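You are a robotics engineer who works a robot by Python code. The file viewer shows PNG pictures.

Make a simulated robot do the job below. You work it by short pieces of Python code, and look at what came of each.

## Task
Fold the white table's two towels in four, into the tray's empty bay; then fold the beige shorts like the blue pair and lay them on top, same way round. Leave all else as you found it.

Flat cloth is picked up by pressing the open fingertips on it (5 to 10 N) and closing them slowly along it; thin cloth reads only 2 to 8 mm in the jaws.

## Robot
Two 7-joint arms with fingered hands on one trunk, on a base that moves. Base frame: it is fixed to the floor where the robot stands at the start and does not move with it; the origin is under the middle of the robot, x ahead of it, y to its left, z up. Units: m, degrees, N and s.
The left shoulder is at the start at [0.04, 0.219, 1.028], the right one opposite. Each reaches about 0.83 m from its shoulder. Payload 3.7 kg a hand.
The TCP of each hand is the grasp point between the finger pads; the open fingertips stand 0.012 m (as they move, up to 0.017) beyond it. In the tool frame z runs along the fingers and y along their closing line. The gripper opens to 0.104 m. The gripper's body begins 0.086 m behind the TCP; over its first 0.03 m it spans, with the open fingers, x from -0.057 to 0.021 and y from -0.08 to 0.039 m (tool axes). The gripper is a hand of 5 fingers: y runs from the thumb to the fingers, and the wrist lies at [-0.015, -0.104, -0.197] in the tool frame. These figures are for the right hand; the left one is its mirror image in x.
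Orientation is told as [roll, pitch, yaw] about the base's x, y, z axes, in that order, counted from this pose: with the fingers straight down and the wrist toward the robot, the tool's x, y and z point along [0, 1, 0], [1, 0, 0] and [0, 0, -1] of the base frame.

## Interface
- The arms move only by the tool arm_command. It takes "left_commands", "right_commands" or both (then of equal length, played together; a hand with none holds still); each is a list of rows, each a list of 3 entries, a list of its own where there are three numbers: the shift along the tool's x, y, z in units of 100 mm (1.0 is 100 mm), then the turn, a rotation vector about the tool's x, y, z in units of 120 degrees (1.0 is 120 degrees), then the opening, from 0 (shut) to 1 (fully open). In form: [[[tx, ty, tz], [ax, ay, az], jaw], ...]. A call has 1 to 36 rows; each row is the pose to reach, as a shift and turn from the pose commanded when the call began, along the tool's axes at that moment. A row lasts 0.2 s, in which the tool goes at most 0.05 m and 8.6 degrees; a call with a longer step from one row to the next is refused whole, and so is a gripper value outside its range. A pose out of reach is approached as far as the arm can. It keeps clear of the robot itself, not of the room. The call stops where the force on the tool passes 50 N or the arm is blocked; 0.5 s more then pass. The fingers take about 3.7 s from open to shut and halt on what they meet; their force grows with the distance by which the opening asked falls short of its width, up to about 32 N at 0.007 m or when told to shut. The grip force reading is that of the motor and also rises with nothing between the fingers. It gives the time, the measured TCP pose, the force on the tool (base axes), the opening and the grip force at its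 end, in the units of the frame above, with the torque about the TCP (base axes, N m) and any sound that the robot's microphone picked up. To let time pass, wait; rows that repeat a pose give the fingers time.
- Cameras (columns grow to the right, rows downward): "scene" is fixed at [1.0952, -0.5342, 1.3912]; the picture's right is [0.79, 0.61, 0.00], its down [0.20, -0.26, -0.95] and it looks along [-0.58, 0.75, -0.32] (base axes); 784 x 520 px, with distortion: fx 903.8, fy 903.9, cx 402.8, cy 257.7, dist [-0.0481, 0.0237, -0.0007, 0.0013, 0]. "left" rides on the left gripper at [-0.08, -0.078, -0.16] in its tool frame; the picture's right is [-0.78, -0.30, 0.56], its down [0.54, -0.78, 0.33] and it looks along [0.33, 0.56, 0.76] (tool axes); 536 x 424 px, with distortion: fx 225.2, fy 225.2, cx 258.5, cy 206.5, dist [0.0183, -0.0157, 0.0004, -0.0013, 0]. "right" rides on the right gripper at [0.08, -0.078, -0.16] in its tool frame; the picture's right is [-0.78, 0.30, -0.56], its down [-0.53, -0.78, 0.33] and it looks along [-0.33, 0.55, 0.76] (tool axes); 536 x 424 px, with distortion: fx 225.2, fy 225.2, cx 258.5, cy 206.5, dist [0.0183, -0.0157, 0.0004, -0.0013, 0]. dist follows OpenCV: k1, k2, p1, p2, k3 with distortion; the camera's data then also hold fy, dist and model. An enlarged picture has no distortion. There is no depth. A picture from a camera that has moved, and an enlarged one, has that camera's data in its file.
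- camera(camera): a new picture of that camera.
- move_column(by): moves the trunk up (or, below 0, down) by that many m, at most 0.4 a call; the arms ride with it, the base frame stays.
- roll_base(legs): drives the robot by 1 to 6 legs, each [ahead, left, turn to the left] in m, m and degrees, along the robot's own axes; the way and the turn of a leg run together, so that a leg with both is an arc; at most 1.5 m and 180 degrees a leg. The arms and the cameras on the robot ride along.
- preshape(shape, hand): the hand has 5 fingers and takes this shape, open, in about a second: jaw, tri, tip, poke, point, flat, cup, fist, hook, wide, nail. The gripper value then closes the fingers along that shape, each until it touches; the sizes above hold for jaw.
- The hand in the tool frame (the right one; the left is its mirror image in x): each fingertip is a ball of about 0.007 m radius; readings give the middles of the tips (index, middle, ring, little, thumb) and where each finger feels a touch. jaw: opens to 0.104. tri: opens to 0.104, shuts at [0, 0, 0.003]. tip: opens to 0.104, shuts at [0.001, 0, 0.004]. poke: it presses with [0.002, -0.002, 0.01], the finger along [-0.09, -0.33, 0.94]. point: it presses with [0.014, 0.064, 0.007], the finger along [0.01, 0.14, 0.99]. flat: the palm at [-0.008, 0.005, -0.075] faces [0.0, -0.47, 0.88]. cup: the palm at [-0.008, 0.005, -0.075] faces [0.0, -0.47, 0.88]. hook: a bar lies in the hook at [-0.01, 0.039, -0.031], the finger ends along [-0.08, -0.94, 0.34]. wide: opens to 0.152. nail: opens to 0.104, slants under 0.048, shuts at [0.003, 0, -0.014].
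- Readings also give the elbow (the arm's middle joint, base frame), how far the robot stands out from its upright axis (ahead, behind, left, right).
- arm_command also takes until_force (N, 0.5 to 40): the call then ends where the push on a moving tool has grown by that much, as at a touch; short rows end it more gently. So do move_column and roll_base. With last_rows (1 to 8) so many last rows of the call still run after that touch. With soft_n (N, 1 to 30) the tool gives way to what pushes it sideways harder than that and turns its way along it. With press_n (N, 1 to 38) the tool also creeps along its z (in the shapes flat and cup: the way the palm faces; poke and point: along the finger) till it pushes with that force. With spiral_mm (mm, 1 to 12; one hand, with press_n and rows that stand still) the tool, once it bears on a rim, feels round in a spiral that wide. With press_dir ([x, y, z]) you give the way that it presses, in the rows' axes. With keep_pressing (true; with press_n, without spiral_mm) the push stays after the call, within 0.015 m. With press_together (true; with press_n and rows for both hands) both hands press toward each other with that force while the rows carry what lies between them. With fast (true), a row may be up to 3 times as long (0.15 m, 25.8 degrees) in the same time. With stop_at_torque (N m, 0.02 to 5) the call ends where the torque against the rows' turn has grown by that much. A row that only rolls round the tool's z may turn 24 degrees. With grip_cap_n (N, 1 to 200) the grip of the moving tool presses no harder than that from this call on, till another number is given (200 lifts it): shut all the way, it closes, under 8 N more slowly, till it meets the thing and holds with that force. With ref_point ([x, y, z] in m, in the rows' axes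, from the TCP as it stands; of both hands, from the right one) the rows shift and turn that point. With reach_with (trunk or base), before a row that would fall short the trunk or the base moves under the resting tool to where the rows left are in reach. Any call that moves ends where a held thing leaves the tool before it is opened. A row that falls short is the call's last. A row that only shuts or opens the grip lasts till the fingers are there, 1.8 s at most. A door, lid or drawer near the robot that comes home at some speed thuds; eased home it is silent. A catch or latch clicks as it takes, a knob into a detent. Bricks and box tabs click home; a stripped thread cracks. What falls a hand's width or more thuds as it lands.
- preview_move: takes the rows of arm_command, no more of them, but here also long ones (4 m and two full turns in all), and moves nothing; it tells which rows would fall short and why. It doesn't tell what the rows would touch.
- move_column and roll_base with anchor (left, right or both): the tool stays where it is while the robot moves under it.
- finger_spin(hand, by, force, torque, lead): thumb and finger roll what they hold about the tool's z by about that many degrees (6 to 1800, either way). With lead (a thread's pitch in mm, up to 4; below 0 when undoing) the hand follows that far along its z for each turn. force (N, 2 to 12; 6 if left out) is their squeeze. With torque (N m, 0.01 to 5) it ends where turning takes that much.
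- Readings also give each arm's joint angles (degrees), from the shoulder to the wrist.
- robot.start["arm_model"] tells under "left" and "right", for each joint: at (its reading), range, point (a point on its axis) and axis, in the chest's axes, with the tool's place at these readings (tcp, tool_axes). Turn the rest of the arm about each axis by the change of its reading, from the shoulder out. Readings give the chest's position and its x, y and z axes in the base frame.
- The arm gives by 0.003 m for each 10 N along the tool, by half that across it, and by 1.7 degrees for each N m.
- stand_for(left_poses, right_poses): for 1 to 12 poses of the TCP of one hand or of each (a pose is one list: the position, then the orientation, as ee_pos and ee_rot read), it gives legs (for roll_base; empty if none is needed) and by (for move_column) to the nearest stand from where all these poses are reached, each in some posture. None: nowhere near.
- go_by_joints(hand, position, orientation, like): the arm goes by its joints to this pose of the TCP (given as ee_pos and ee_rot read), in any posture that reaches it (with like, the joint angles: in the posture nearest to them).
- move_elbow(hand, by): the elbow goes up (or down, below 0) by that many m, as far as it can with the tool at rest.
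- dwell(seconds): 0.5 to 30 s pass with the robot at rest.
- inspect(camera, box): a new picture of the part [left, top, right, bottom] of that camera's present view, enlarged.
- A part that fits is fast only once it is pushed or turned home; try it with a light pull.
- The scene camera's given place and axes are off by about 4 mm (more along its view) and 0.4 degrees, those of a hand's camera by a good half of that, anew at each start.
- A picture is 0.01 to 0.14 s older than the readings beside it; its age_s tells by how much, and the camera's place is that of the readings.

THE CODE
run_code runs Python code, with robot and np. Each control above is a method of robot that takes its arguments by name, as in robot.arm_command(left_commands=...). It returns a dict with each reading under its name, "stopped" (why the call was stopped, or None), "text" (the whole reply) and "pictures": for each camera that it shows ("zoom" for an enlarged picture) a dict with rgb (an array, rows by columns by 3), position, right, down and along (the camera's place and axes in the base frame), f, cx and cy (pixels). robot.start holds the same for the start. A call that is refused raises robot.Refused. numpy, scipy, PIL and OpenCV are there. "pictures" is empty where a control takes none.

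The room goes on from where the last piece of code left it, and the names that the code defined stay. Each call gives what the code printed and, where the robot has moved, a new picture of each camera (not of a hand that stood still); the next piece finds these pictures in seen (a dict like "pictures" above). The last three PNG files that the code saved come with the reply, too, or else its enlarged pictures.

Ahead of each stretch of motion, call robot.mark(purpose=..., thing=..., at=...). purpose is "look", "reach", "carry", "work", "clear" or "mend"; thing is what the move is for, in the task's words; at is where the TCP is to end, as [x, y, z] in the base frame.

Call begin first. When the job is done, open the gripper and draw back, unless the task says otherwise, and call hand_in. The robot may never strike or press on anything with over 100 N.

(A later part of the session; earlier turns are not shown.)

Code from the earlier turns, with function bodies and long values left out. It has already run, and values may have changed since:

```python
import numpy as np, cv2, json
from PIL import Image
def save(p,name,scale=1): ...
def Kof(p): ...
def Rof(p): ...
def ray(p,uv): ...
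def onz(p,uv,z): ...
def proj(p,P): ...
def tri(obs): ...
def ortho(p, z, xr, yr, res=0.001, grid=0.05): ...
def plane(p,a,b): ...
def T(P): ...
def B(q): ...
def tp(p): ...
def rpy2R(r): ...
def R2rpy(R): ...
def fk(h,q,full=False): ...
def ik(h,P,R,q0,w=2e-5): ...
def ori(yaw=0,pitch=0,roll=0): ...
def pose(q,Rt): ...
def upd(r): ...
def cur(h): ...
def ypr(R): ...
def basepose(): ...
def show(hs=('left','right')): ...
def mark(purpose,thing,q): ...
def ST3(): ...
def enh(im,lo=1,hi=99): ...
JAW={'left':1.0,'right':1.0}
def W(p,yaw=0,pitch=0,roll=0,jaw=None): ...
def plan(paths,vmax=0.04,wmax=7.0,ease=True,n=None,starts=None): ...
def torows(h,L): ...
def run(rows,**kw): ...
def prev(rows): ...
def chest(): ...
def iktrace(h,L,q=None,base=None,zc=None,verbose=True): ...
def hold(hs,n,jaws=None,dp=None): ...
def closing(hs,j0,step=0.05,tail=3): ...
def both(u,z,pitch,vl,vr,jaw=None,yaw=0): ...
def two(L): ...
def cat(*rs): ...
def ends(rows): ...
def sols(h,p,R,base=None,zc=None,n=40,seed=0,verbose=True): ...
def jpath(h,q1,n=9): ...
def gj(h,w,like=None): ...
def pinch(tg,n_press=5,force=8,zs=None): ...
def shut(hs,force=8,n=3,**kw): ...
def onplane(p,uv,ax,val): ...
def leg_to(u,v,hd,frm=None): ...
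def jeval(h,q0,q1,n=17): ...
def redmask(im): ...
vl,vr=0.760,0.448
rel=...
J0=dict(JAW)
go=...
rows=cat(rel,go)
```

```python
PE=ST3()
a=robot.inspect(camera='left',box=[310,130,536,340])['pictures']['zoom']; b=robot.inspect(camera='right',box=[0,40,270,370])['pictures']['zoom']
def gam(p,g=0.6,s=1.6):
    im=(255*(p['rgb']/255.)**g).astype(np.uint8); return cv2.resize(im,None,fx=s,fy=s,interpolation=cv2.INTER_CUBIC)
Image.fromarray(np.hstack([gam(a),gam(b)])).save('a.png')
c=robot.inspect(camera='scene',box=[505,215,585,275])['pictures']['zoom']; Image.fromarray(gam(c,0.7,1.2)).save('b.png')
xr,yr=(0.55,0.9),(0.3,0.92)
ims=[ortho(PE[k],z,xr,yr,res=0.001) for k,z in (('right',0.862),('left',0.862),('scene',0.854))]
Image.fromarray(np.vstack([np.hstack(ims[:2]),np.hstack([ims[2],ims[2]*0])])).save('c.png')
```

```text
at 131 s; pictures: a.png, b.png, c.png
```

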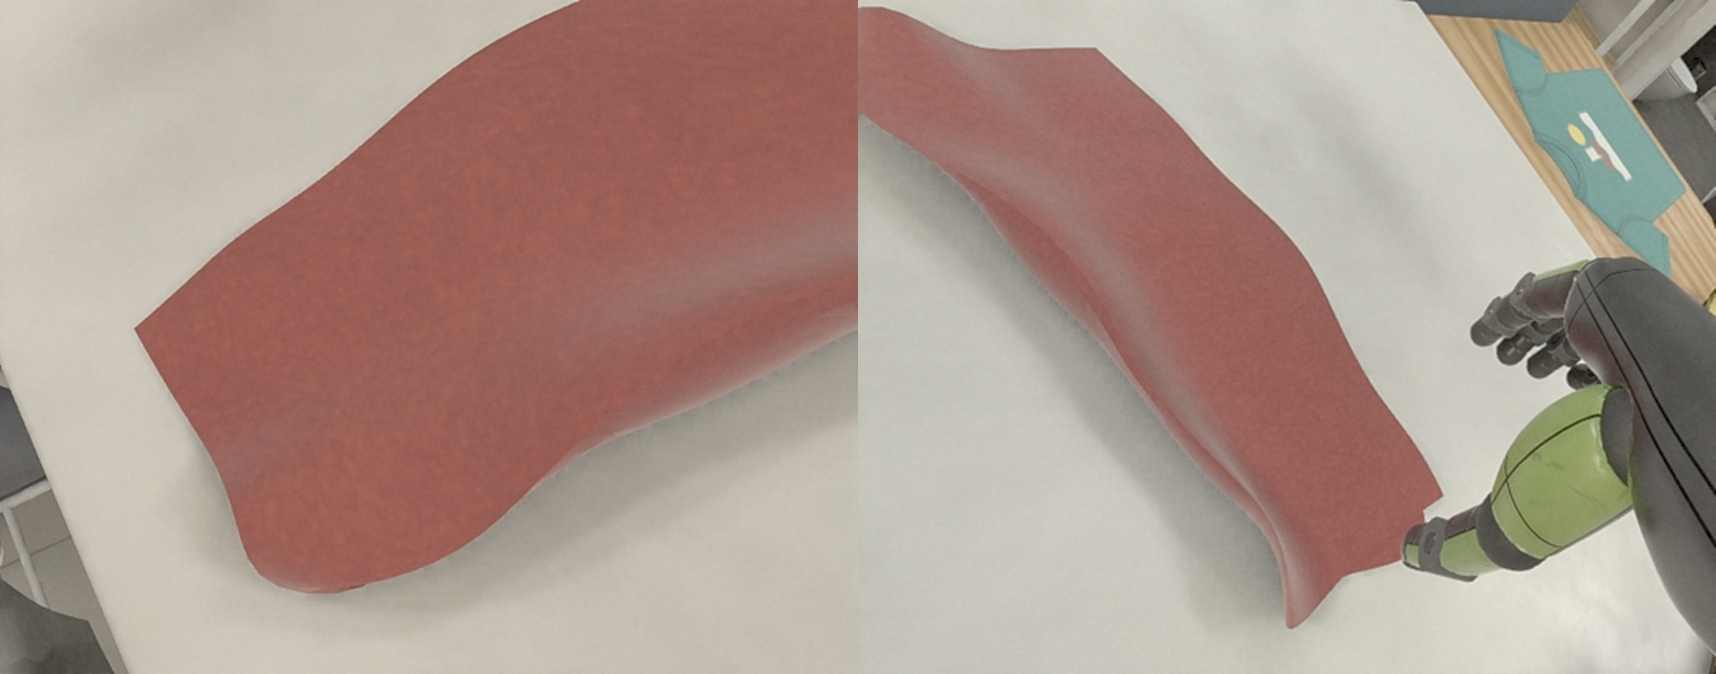

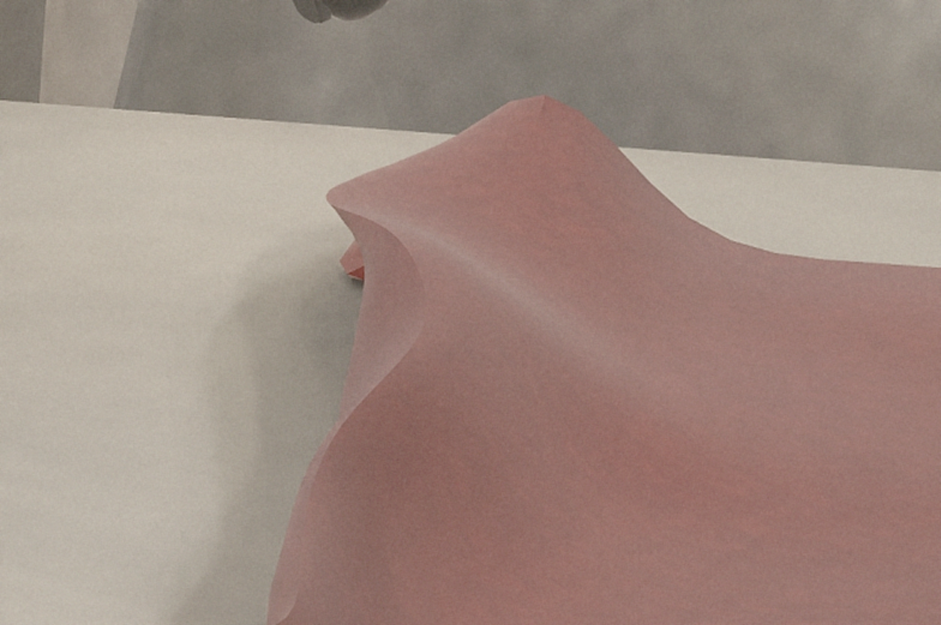

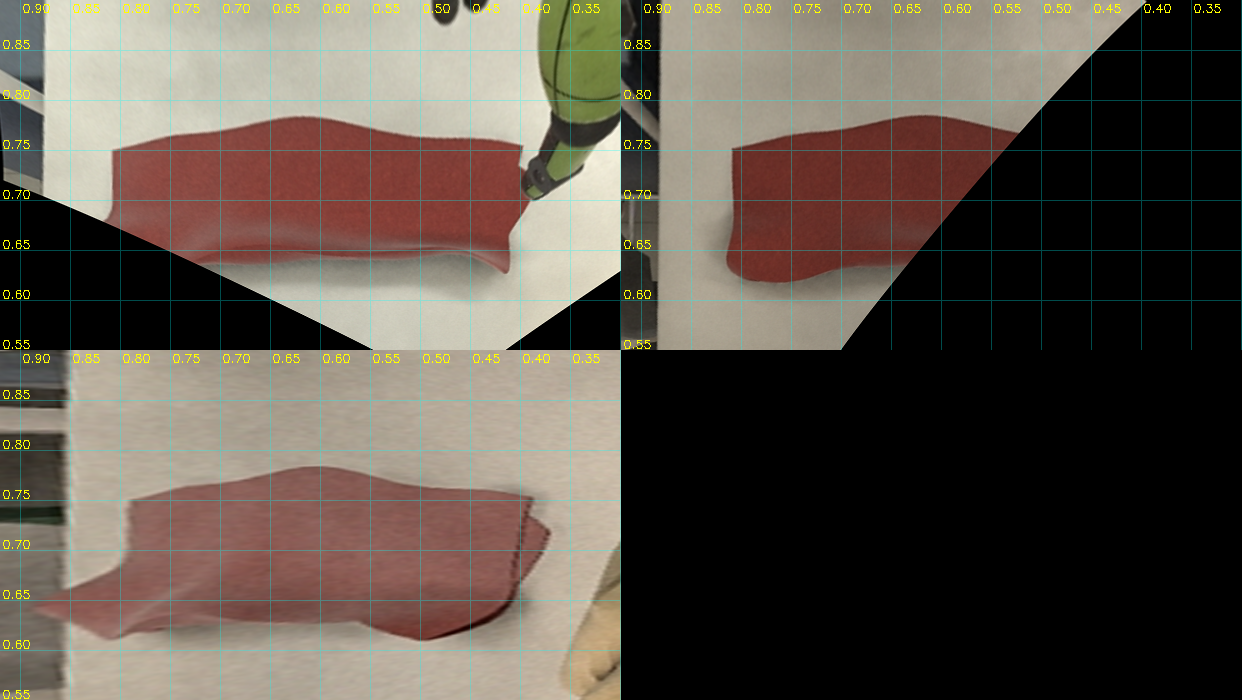

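```python
pc=np.array([0.708,0.602,0.875])
mark('reach','red towel',pc)
rows=plan({'right':[W([0.706,0.56,0.98],68,1,jaw=0.86),W(pc+[0,0,0.045],90,0,jaw=0.9)]},vmax=0.03)
prev(rows); r=run(rows)
mark('work','red towel',pc)
r=pinch({'right':(pc,ori(90))},force=9,n_press=5)
if r['right_wrist_force'][2]>6: r=shut(('right',),force=9,n=3)
save(robot.inspect(camera='scene',box=[470,200,660,340])['pictures']['zoom'],'a.png',1.3)
p=robot.camera(camera='left')['pictures']['left']; save(p,'b.png',1.5)
```

```text
11 rows; every row is in reach
right fingertips at the last pose, as now bent (base frame): [[0.387, 0.876, 0.917], [0.403, 0.882, 0.917], [0.418, 0.89, 0.921], [0.432, 0.892, 0.935], [0.431, 0.789, 0.918]]
t 136.9 base [ 0.187  0.555 -0.2  ] chest z 1.1575 out [0.59, 0.35, 0.57, 0.35]
right p [0.708 0.604 0.871] ypr [90.1  0.6 -0.1] open 0.0933 gf 0.0 F [-2.  -1.4 11.9] elbow [0.523 0.28  1.061] q [71.0, 13.3, -74.4, 67.7, 93.9, -64.1, -44.5]
t 140.2 base [ 0.187  0.555 -0.2  ] chest z 1.1574 out [0.59, 0.35, 0.57, 0.35]
right p [0.708 0.604 0.869] ypr [90.1  0.6 -0.1] open 0.0148 gf 32.2 F [1.3 0.8 8. ] elbow [0.522 0.28  1.06 ] q [70.8, 13.2, -74.4, 67.6, 93.9, -64.0, -44.5]
[[0.003, 0.0085, 0.0021], [-0.0114, 0.009, 0.0003], [-0.0282, 0.0095, 0.001], [-0.0427, 0.0386, -0.012], [0.0016, -0.0062, -0.001]]
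at 141 s; pictures: scene, right, a.png, b.png
```

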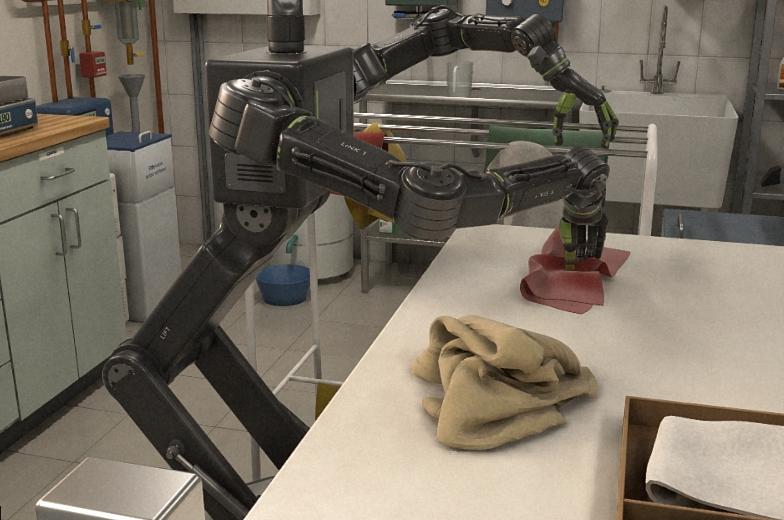

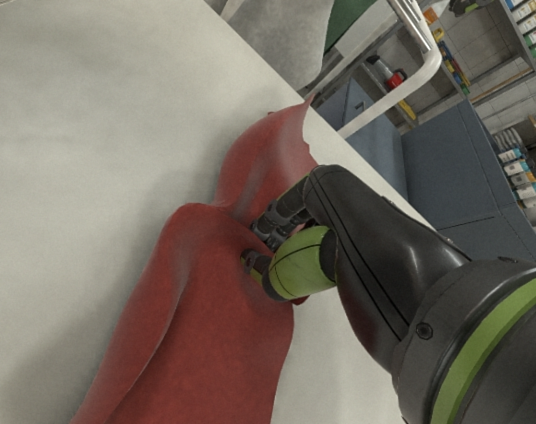

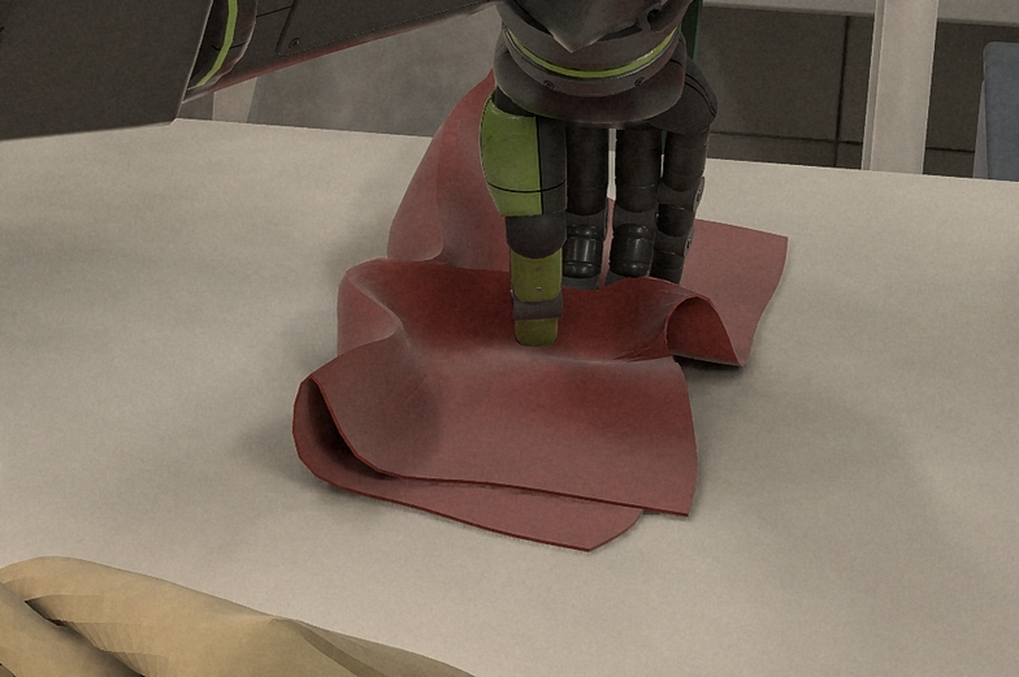

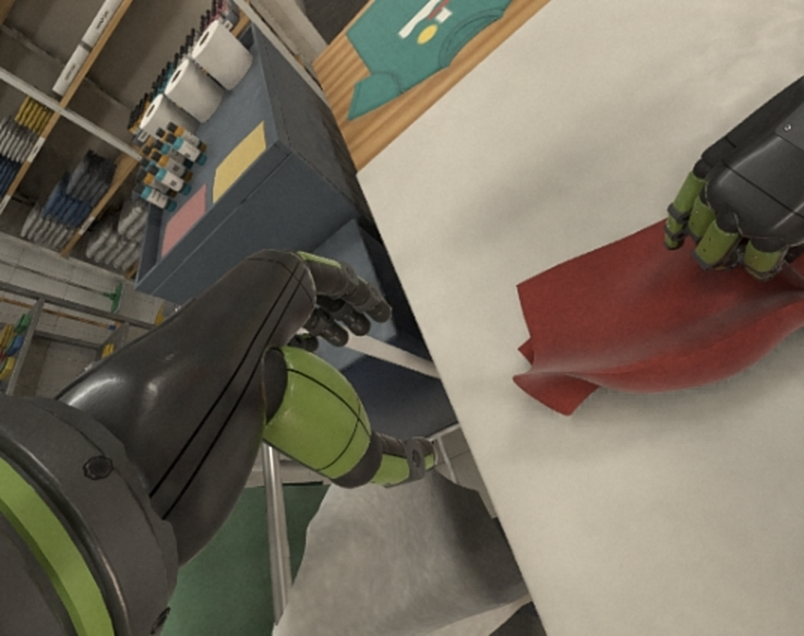

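```python
mark('carry','red towel',[0.708,0.602,0.935])
rows=plan({'right':[W([0.708,0.602,0.935],90)]},vmax=0.012)
r=run(rows); show(('right',)); print(r['right_fingertips'])
Image.fromarray(gam(robot.inspect(camera='scene',box=[470,190,660,330])['pictures']['zoom'],0.75,1.3)).save('a.png')
Image.fromarray(gam(robot.inspect(camera='left',box=[320,110,536,320])['pictures']['zoom'],0.7,1.8)).save('b.png')
```

```text
t 143.2 base [ 0.187  0.555 -0.2  ] chest z 1.1574 out [0.59, 0.35, 0.57, 0.35]
right p [0.708 0.601 0.93 ] ypr [90.1 -0.4  0.3] open 0.0 gf 32.1 F [ 0.4  0.1 -0.4] elbow [0.531 0.277 1.09 ] q [76.3, 13.8, -71.8, 70.3, 95.1, -70.0, -39.7]
[[0.0059, 0.0065, 0.0049], [-0.0107, 0.0038, 0.0025], [-0.0287, 0.0008, 0.0], [-0.0425, 0.0381, -0.0125], [0.0025, -0.009, 0.0027]]
at 143 s; pictures: scene, right, a.png, b.png
```

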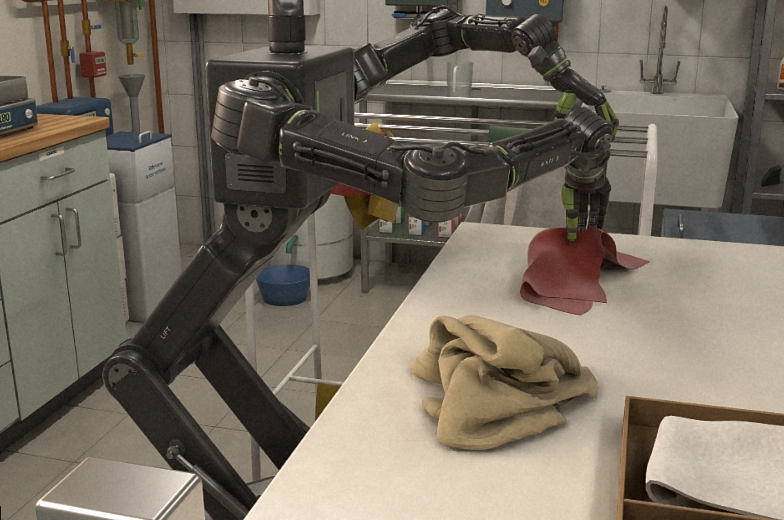

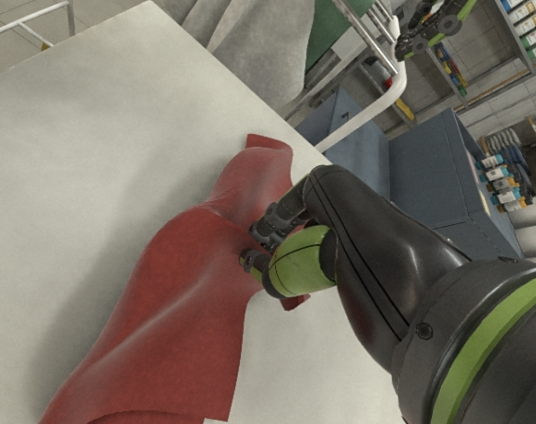

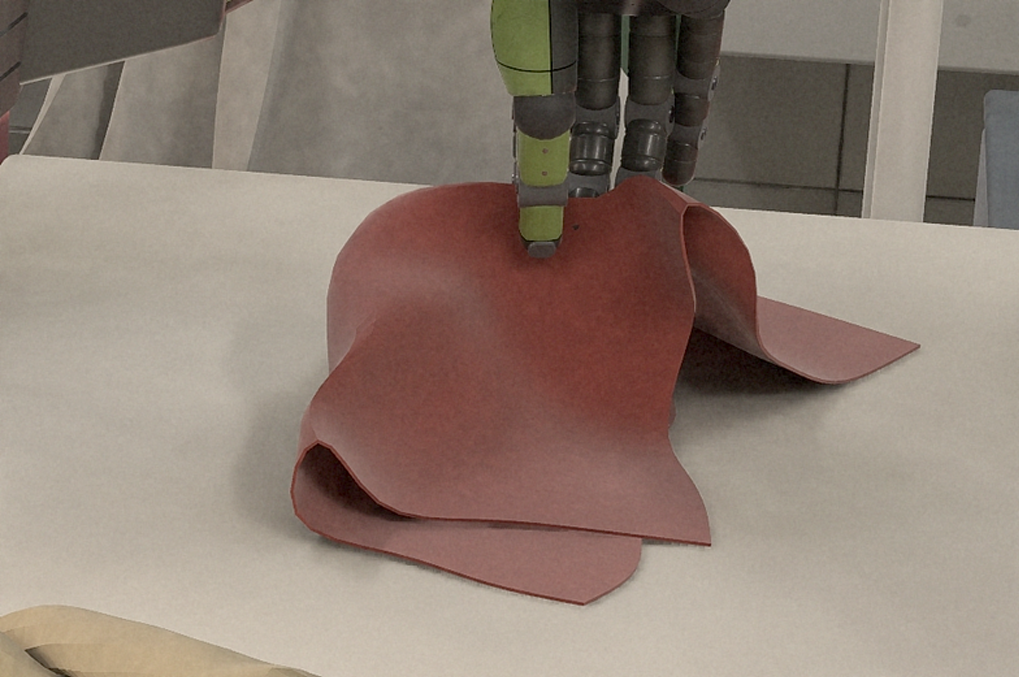

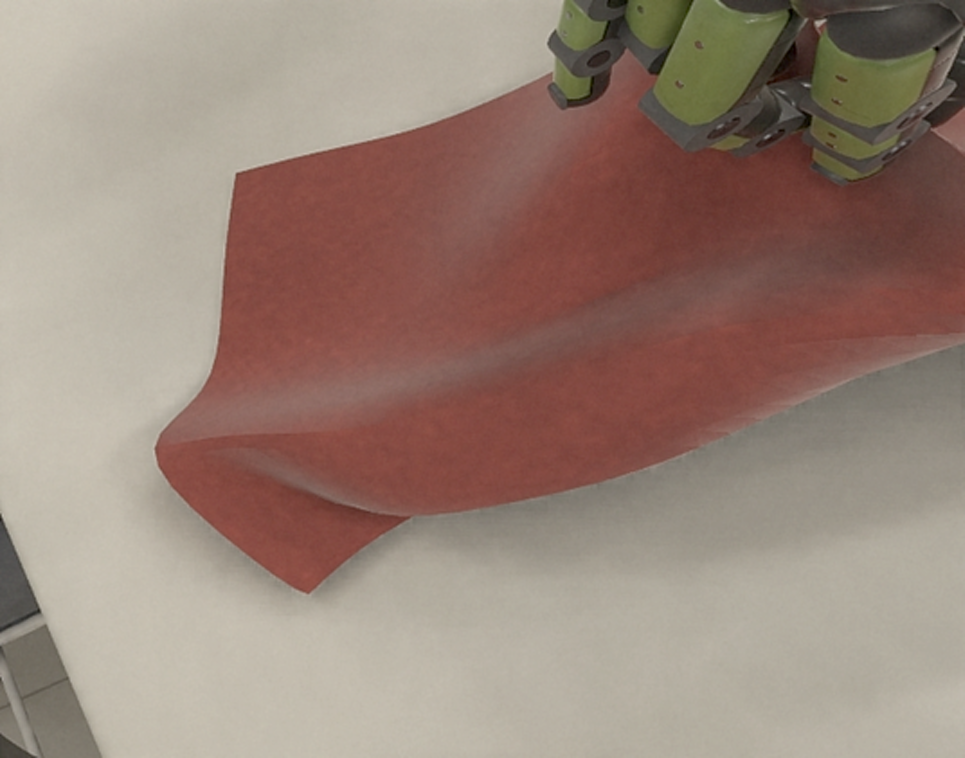

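```python
mark('mend','red towel',[0.705,0.602,0.872])
rows=plan({'right':[W([0.705,0.602,0.873],90)]},vmax=0.014)
r=run(rows)
r=run(hold(('right',),2,jaws=[0.5,0.9])); show(('right',))
rows=plan({'right':[W([0.70,0.59,0.93],85,0),W([0.68,0.50,0.98],45,0),W([0.67,0.43,1.0],8,0)]},vmax=0.035)
r=run(rows); show(('right',))
Image.fromarray(gam(robot.inspect(camera='scene',box=[470,200,660,340])['pictures']['zoom'],0.75,1.3)).save('a.png')
Image.fromarray(gam(robot.inspect(camera='left',box=[310,110,536,340])['pictures']['zoom'],0.7,1.8)).save('b.png')
```

```text
t 147.0 base [ 0.187  0.555 -0.2  ] chest z 1.1573 out [0.58, 0.35, 0.57, 0.35]
right p [0.705 0.602 0.873] ypr [89.7 -0.1 -0.1] open 0.0939 gf 0.1 F [ 0.  -0.2  0.1] elbow [0.523 0.276 1.062] q [71.2, 14.1, -74.6, 69.9, 92.9, -64.3, -42.2]
t 150.5 base [ 0.187  0.555 -0.2  ] chest z 1.1585 out [0.58, 0.35, 0.57, 0.49]
right p [0.67  0.429 1.   ] ypr [8.  0.2 0. ] open 0.094 gf 0.0 F [-0.2 -0.1  0. ] elbow [0.467 0.13  1.136] q [83.4, 43.5, -74.2, 118.2, 57.4, -85.6, 63.3]
at 150 s; pictures: scene, right, a.png, b.png
```

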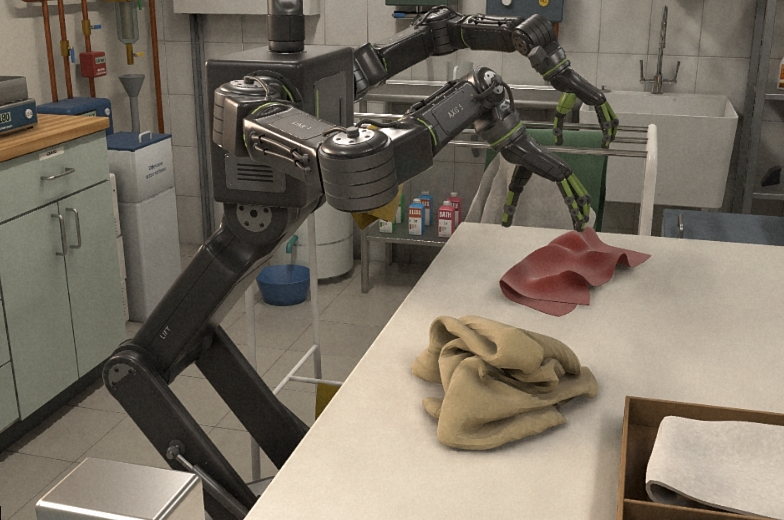

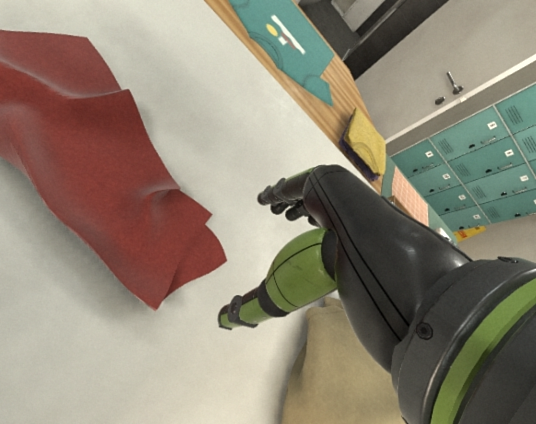

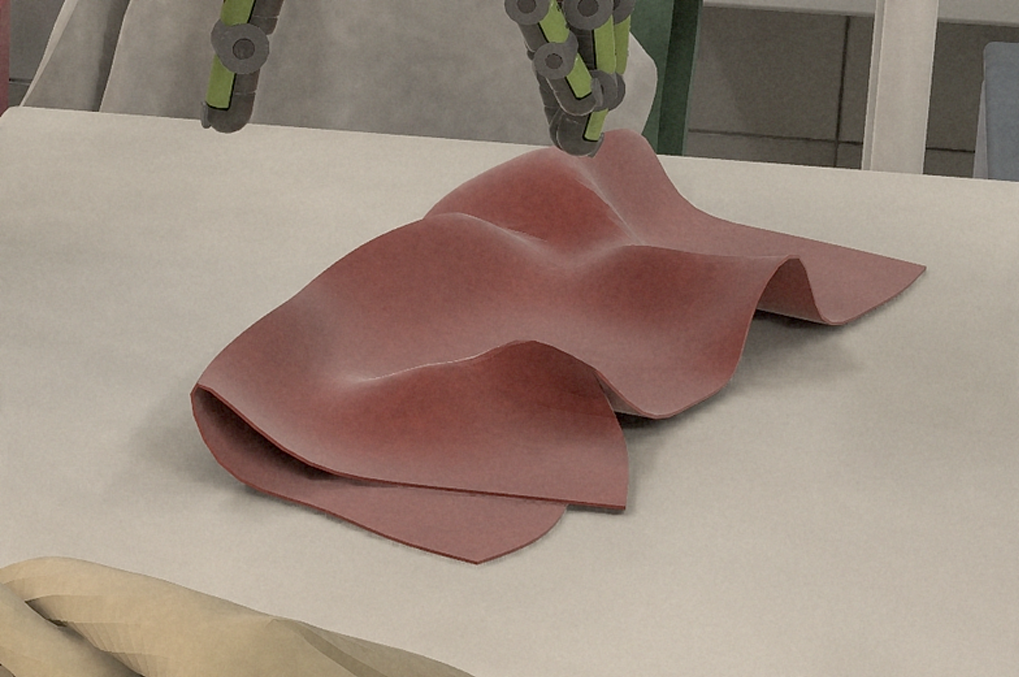

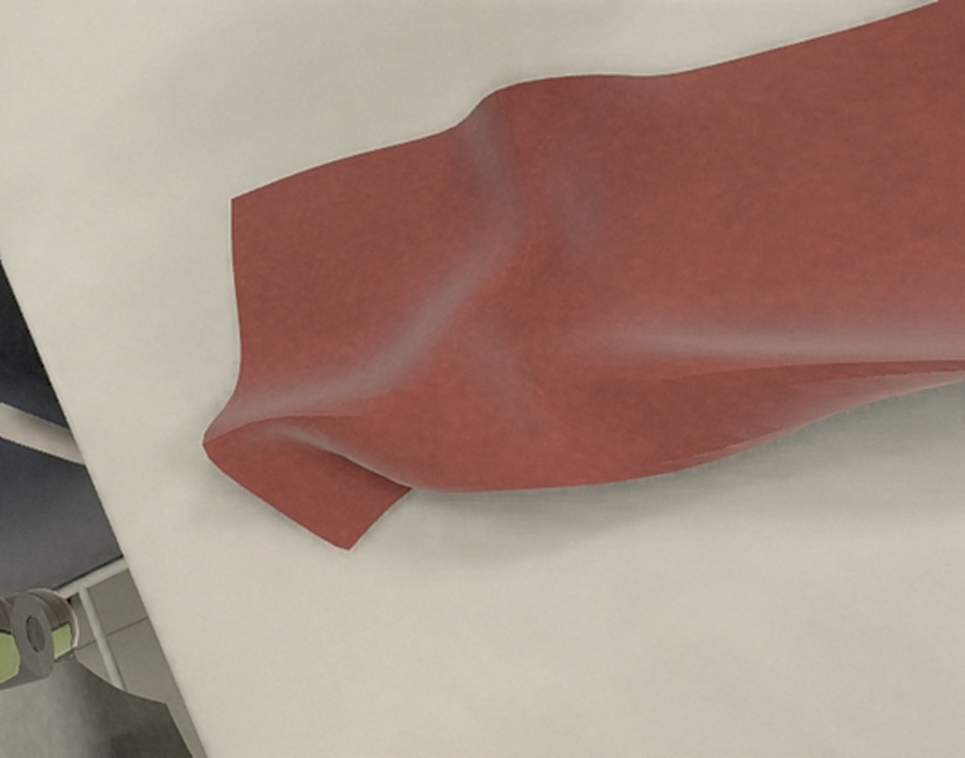

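```python
PF=ST3(); PF['left']=tp(robot.camera(camera='left')['pictures']['left'])
zs=tp(robot.inspect(camera='scene',box=[470,200,660,340])['pictures']['zoom'])
zl=tp(robot.inspect(camera='left',box=[310,110,536,340])['pictures']['zoom'])
zr=tp(robot.inspect(camera='right',box=[0,20,260,330])['pictures']['zoom'])
save(zr,'a.png',2)
S=lambda x,y:(x/1.3,y/1.3); Lf=lambda x,y:(x/1.8,y/1.8)
print('A_L',onz(zl,Lf(231,199),0.86),tri([(zl,Lf(231,199)),(zs,S(926,267)),(PF['right'],(87,37))]))
print('M_L',tri([(zl,Lf(203,442)),(zs,S(625,129))]))
print('B_L',onz(zl,Lf(348,549),0.86))
print('A_R',tri([(zs,S(626,508)),(PF['right'],(212,214))]))
print('M_R',tri([(zs,S(195,387)),(PF['right'],(156,310))]))
print('B_R',tri([(zs,S(477,563)),(PF['right'],(227,261))]))
xr,yr=(0.5,0.9),(0.3,0.92)
ims=[gam({'rgb':ortho(p_,z,xr,yr,res=0.001)},0.7,1) for p_,z in ((PF['right'],0.875),(zl,0.875))]
Image.fromarray(np.hstack(ims)).save('c.png')
```

```text
A_L [0.845 0.748 0.86 ] (array([0.847, 0.749, 0.853]), [0.0025523532860064653, 0.00567937139728529, 0.004547175576174856])
M_L (array([0.727, 0.819, 0.876]), [0.004701093249921167, 0.004701093249921145])
B_L [0.669 0.791 0.86 ]
A_R (array([0.749, 0.455, 0.853]), [0.003170149669955506, 0.003170149669955129])
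M_R (array([0.604, 0.447, 0.884]), [0.0018739623284713246, 0.001873962328471285])
B_R (array([0.705, 0.395, 0.851]), [0.002537572155485848, 0.00253757215548586])
at 150 s; pictures: a.png, c.png
```

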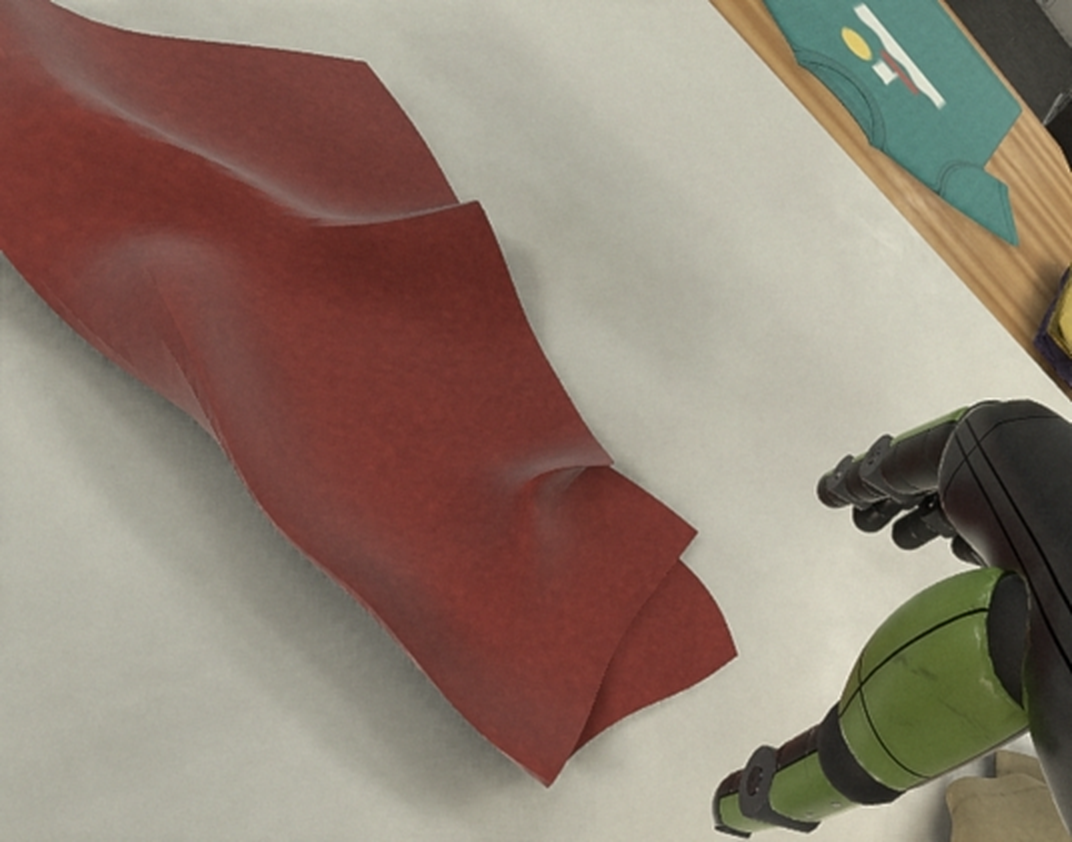

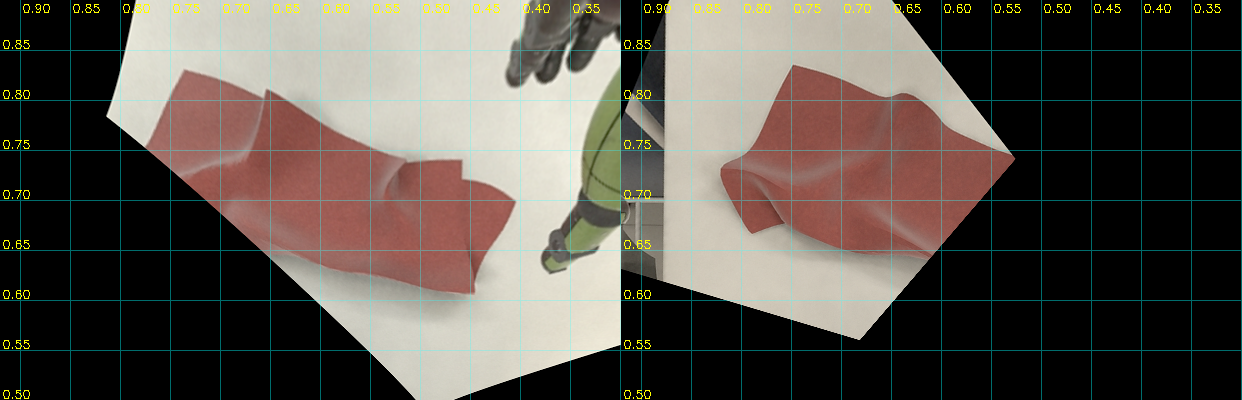

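```python
pl=np.array([0.792,0.738,0.876]); pr=np.array([0.704,0.480,0.876]); yl,yr_=-23,0
mark('mend','red towel',pr)
rows=plan({'left':[W([0.76,0.77,0.98],-15,0,jaw=0.48),W(pl+[0,0,0.045],yl,0,jaw=0.48)],'right':[W([0.69,0.465,0.96],3,0,jaw=0.48),W(pr+[0,0,0.045],yr_,0,jaw=0.48)]},vmax=0.022)
prev(rows); r=run(rows); show()
JAW.update(left=0.56,right=0.56)
r=pinch({'left':(pl,ori(yl)),'right':(pr,ori(yr_))},force=8,n_press=5)
```

```text
10 rows; every row is in reach
left fingertips at the last pose, as now bent (base frame): [[0.478, 0.985, 0.917], [0.478, 1.002, 0.917], [0.478, 1.018, 0.92], [0.478, 1.033, 0.934], [0.391, 0.991, 0.918]]
right fingertips at the last pose, as now bent (base frame): [[0.504, 0.746, 0.916], [0.511, 0.731, 0.916], [0.518, 0.716, 0.92], [0.521, 0.701, 0.937], [0.407, 0.698, 0.917]]
t 152.9 base [ 0.187  0.555 -0.2  ] chest z 1.1573 out [0.68, 0.35, 0.49, 0.43]
left p [0.793 0.738 0.921] ypr [-23.1  -0.1  -0.2] open 0.049 gf 0.0 F [-0.2 -0.   0.4] elbow [0.476 0.97  1.193] q [99.8, 41.5, -112.0, 86.1, 81.2, -41.0, 28.9]
right p [0.704 0.48  0.92 ] ypr [ 0.1 -0.4 -0.3] open 0.0492 gf 0.0 F [ 0.1 -0.4 -0.1] elbow [0.501 0.188 1.1  ] q [77.6, 30.9, -82.0, 107.1, 44.9, -84.8, 74.8]
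t 155.7 base [ 0.187  0.555 -0.2  ] chest z 1.1572 out [0.68, 0.35, 0.49, 0.43]
left p [0.792 0.738 0.872] ypr [-22.7  -0.1   0.1] open 0.057 gf 0.0 F [ 0.  -0.2  7.1] elbow [0.484 0.963 1.167] q [93.9, 40.1, -112.6, 83.8, 75.4, -36.8, 32.2]
right p [0.704 0.481 0.871] ypr [ 0.  -0.1 -0.1] open 0.058 gf 0.1 F [-0.4 -0.9  9. ] elbow [0.495 0.191 1.073] q [72.1, 30.4, -84.4, 104.6, 38.5, -80.3, 76.0]
at 156 s; pictures: scene, right, left
```

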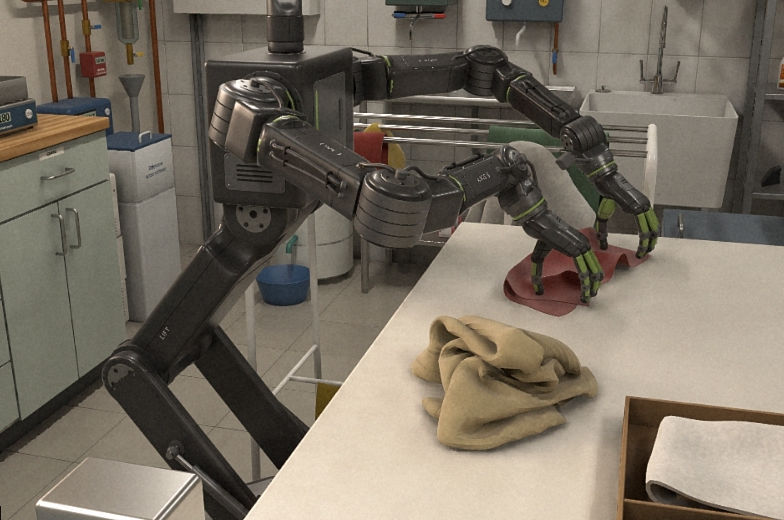

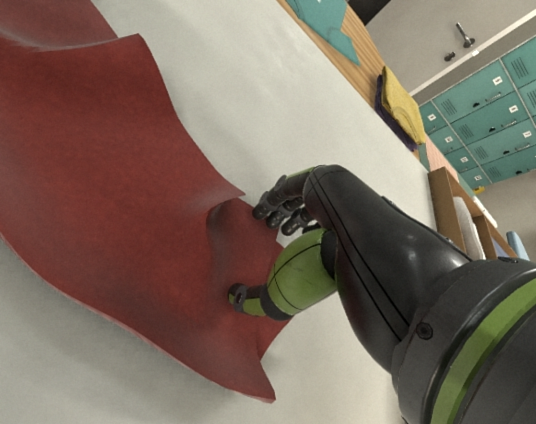

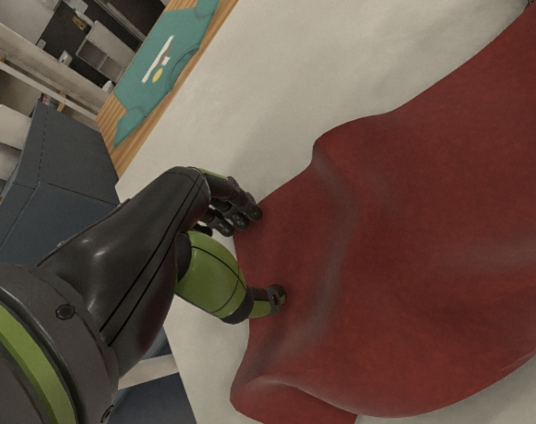

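```python
a=robot.inspect(camera='right',box=[200,170,320,270])['pictures']['zoom']; b=robot.inspect(camera='left',box=[200,170,320,270])['pictures']['zoom']
Image.fromarray(np.hstack([gam(a,0.6,1.4),gam(b,0.6,1.4)])).save('a.png')
Image.fromarray(gam(robot.inspect(camera='scene',box=[520,260,620,325])['pictures']['zoom'],0.7,1.2)).save('b.png')
```

```text
at 156 s; pictures: a.png, b.png
```

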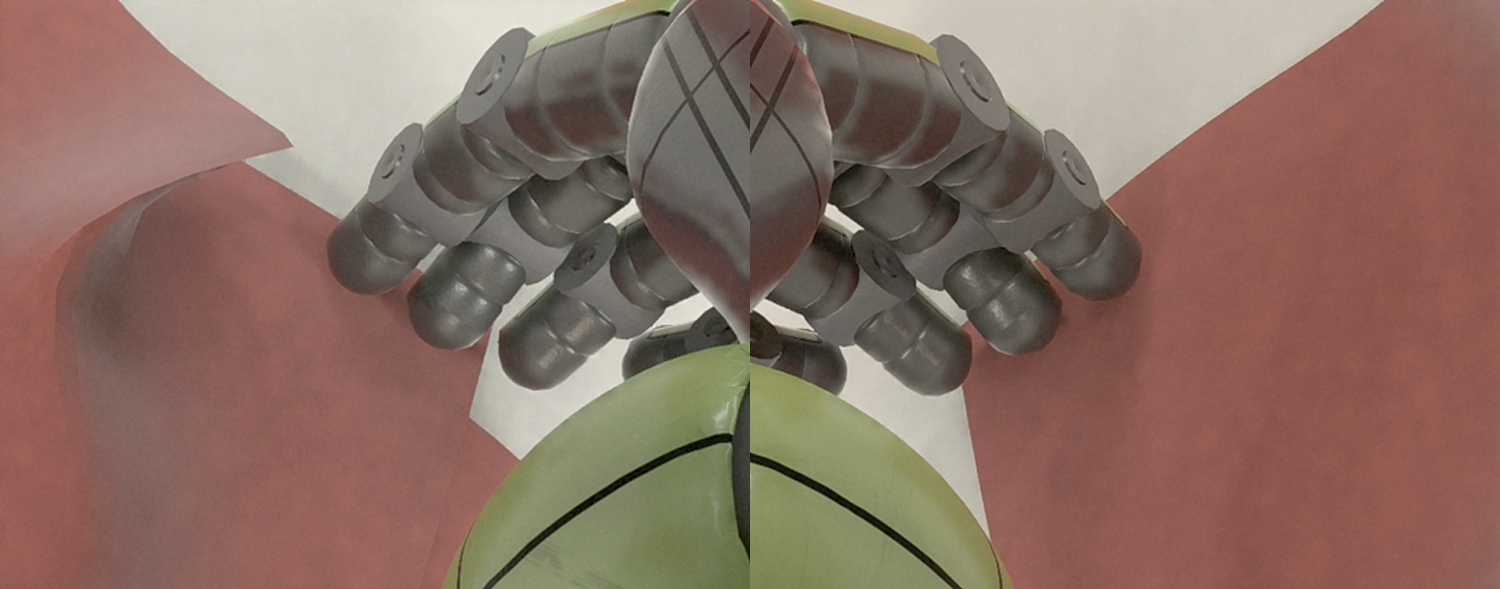

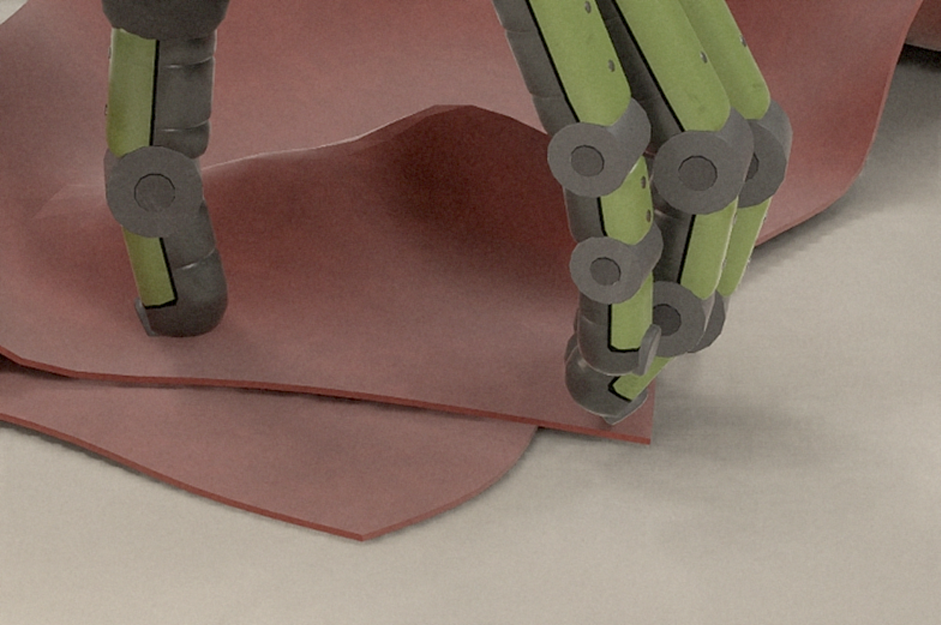

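```python
def shut_shift(hs,d,force=8,n=10,tail=2):
    rows={}
    for h in hs:
        p,R=cur(h); dd=d[h] if isinstance(d,dict) else d
        rows[h]=[(p+R[:,1]*dd*(i+1)/n,R,0) for i in range(n)]+[(p+R[:,1]*dd,R,0)]*tail
    r=run(rows,press_n=force); show(hs)
    for h in hs: print(r[h+'_fingertips'])
    return r
r=shut_shift(('left','right'),-0.022)
a=robot.inspect(camera='right',box=[170,160,340,330])['pictures']['zoom']; b=robot.inspect(camera='left',box=[180,160,350,330])['pictures']['zoom']
Image.fromarray(np.hstack([gam(a,0.6,1.3),gam(b,0.6,1.3)])).save('a.png')
Image.fromarray(gam(robot.inspect(camera='scene',box=[490,210,670,330])['pictures']['zoom'],0.7,1.2)).save('b.png')
```

```text
STOPPED: stopped in row 12 (right hand): the held thing left the tool; the commanded pose is now the measured one
t 158.8 base [ 0.187  0.555 -0.2  ] chest z 1.1571 out [0.64, 0.35, 0.5, 0.43]
left p [0.772 0.747 0.873] ypr [-22.8  -0.1   0.1] open 0.0 gf 32.1 F [-0.  -0.1 -0.2] elbow [0.47  0.98  1.169] q [94.5, 44.1, -112.7, 89.7, 71.7, -37.6, 35.4]
right p [0.684 0.48  0.871] ypr [ 0.   0.3 -0.1] open 0.0 gf 0.0 F [-0.3 -1.5  7.8] elbow [0.491 0.184 1.069] q [71.1, 31.8, -84.4, 109.8, 36.9, -83.0, 78.7]
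[[-0.0065, 0.0005, 0.0044], [0.0118, -0.0008, 0.0027], [0.0278, 0.0006, 0.0011], [0.0435, 0.0027, -0.0123], [0.0008, -0.0036, 0.0011]]
[[0.0058, 0.0013, 0.0034], [-0.0115, 0.0029, 0.0038], [-0.0278, -0.0008, 0.0003], [-0.0431, 0.0019, -0.0115], [-0.002, -0.0078, 0.0016]]
at 159 s; pictures: scene, right, left, a.png, b.png
```

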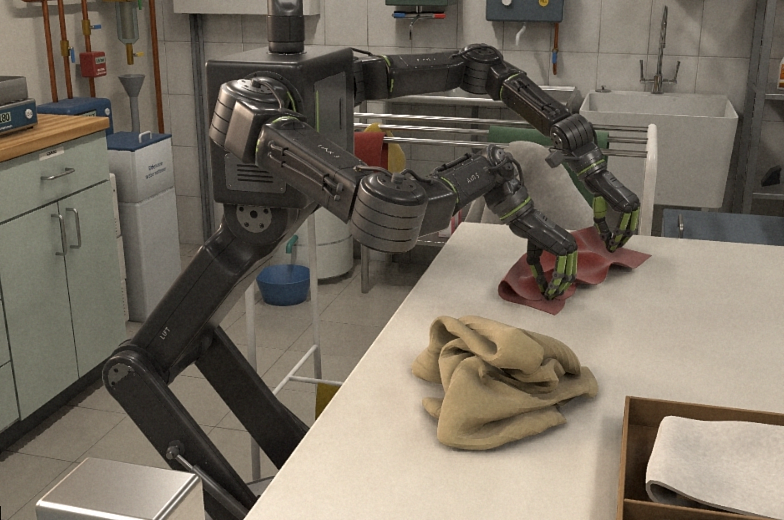

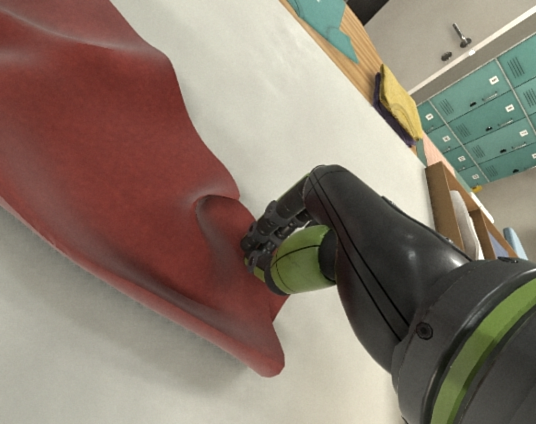

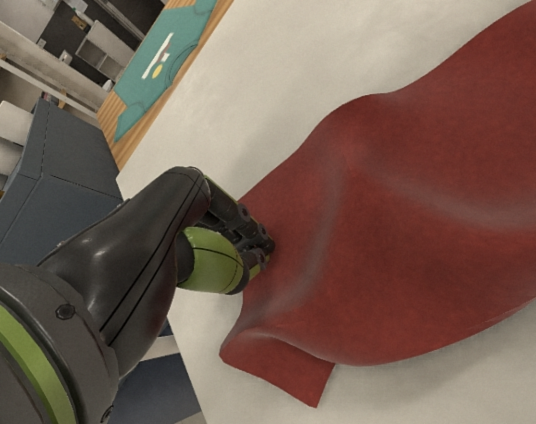

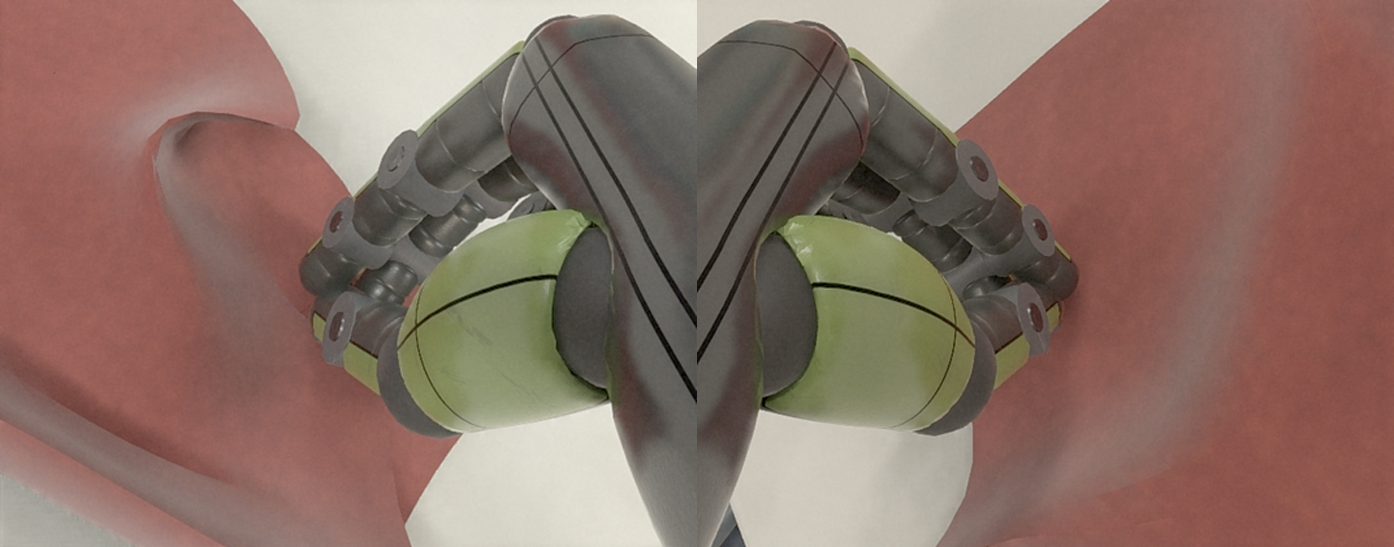

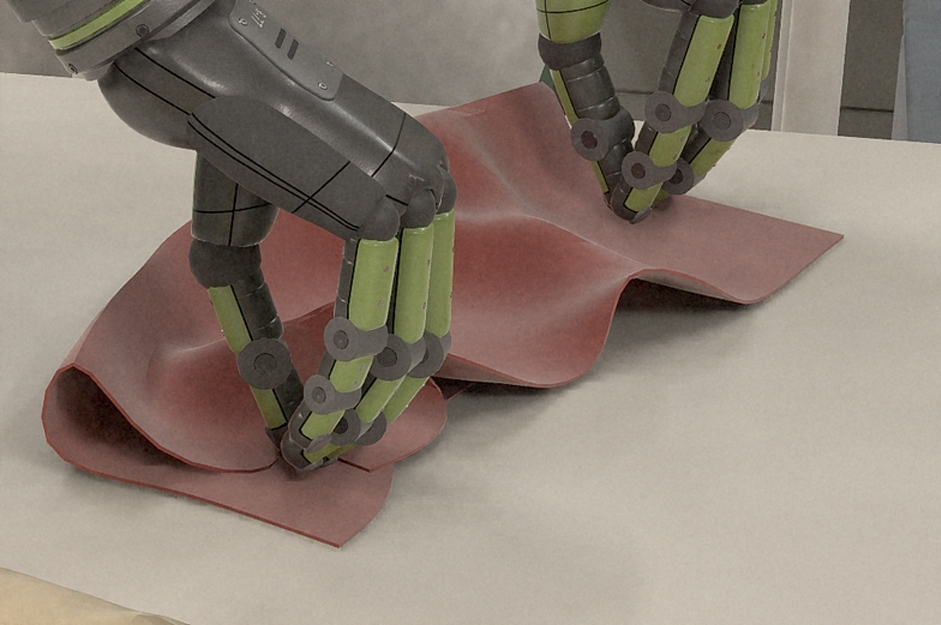

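```python
mark('mend','red towel',[0.612,0.475,0.875])
JAW.update(left=0,right=0)
up={h:[(cur(h)[0]+[0,0,z],cur(h)[1],j) for z,j in ((0.004,0.12),(0.012,0.2),(0.03,0.3))] for h in ('left','right')}
JAW.update(left=0.3,right=0.3)
go=plan({'left':[W([0.75,0.775,0.945],-10,0,jaw=0.6),W([0.725,0.797,0.95],0,0,jaw=0.72)],'right':[W([0.65,0.478,0.945],-5,0,jaw=0.6),W([0.615,0.475,0.95],-10,0,jaw=0.72)]},starts=ends(up),vmax=0.015,wmax=4)
r=run(cat(up,go)); show()
PG=ST3()
zs=tp(robot.inspect(camera='scene',box=[485,205,665,325])['pictures']['zoom'])
zl=tp(robot.inspect(camera='left',box=[180,130,420,360])['pictures']['zoom'])
zr=tp(robot.inspect(camera='right',box=[110,130,350,360])['pictures']['zoom'])
Image.fromarray(gam(zs,0.7,1.5)).save('a.png'); Image.fromarray(gam(zl,0.6,2)).save('b.png'); Image.fromarray(gam(zr,0.6,2)).save('c.png')
```

```text
t 161.4 base [ 0.187  0.555 -0.2  ] chest z 1.157 out [0.61, 0.35, 0.54, 0.43]
left p [0.725 0.797 0.95 ] ypr [ 0.  -0.   0.1] open 0.075 gf 0.1 F [ 0.1 -0.9  0.1] elbow [0.421 1.022 1.205] q [106.2, 54.8, -112.5, 108.0, 62.4, -58.1, 64.0]
right p [0.614 0.476 0.947] ypr [-10.2   0.1  -0.1] open 0.0754 gf 0.0 F [ 0.2 -0.2  0.4] elbow [0.502 0.189 1.104] q [78.4, 30.9, -80.6, 125.6, 46.4, -104.8, 95.5]
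at 161 s; pictures: scene, right, left, a.png, b.png, c.png
```

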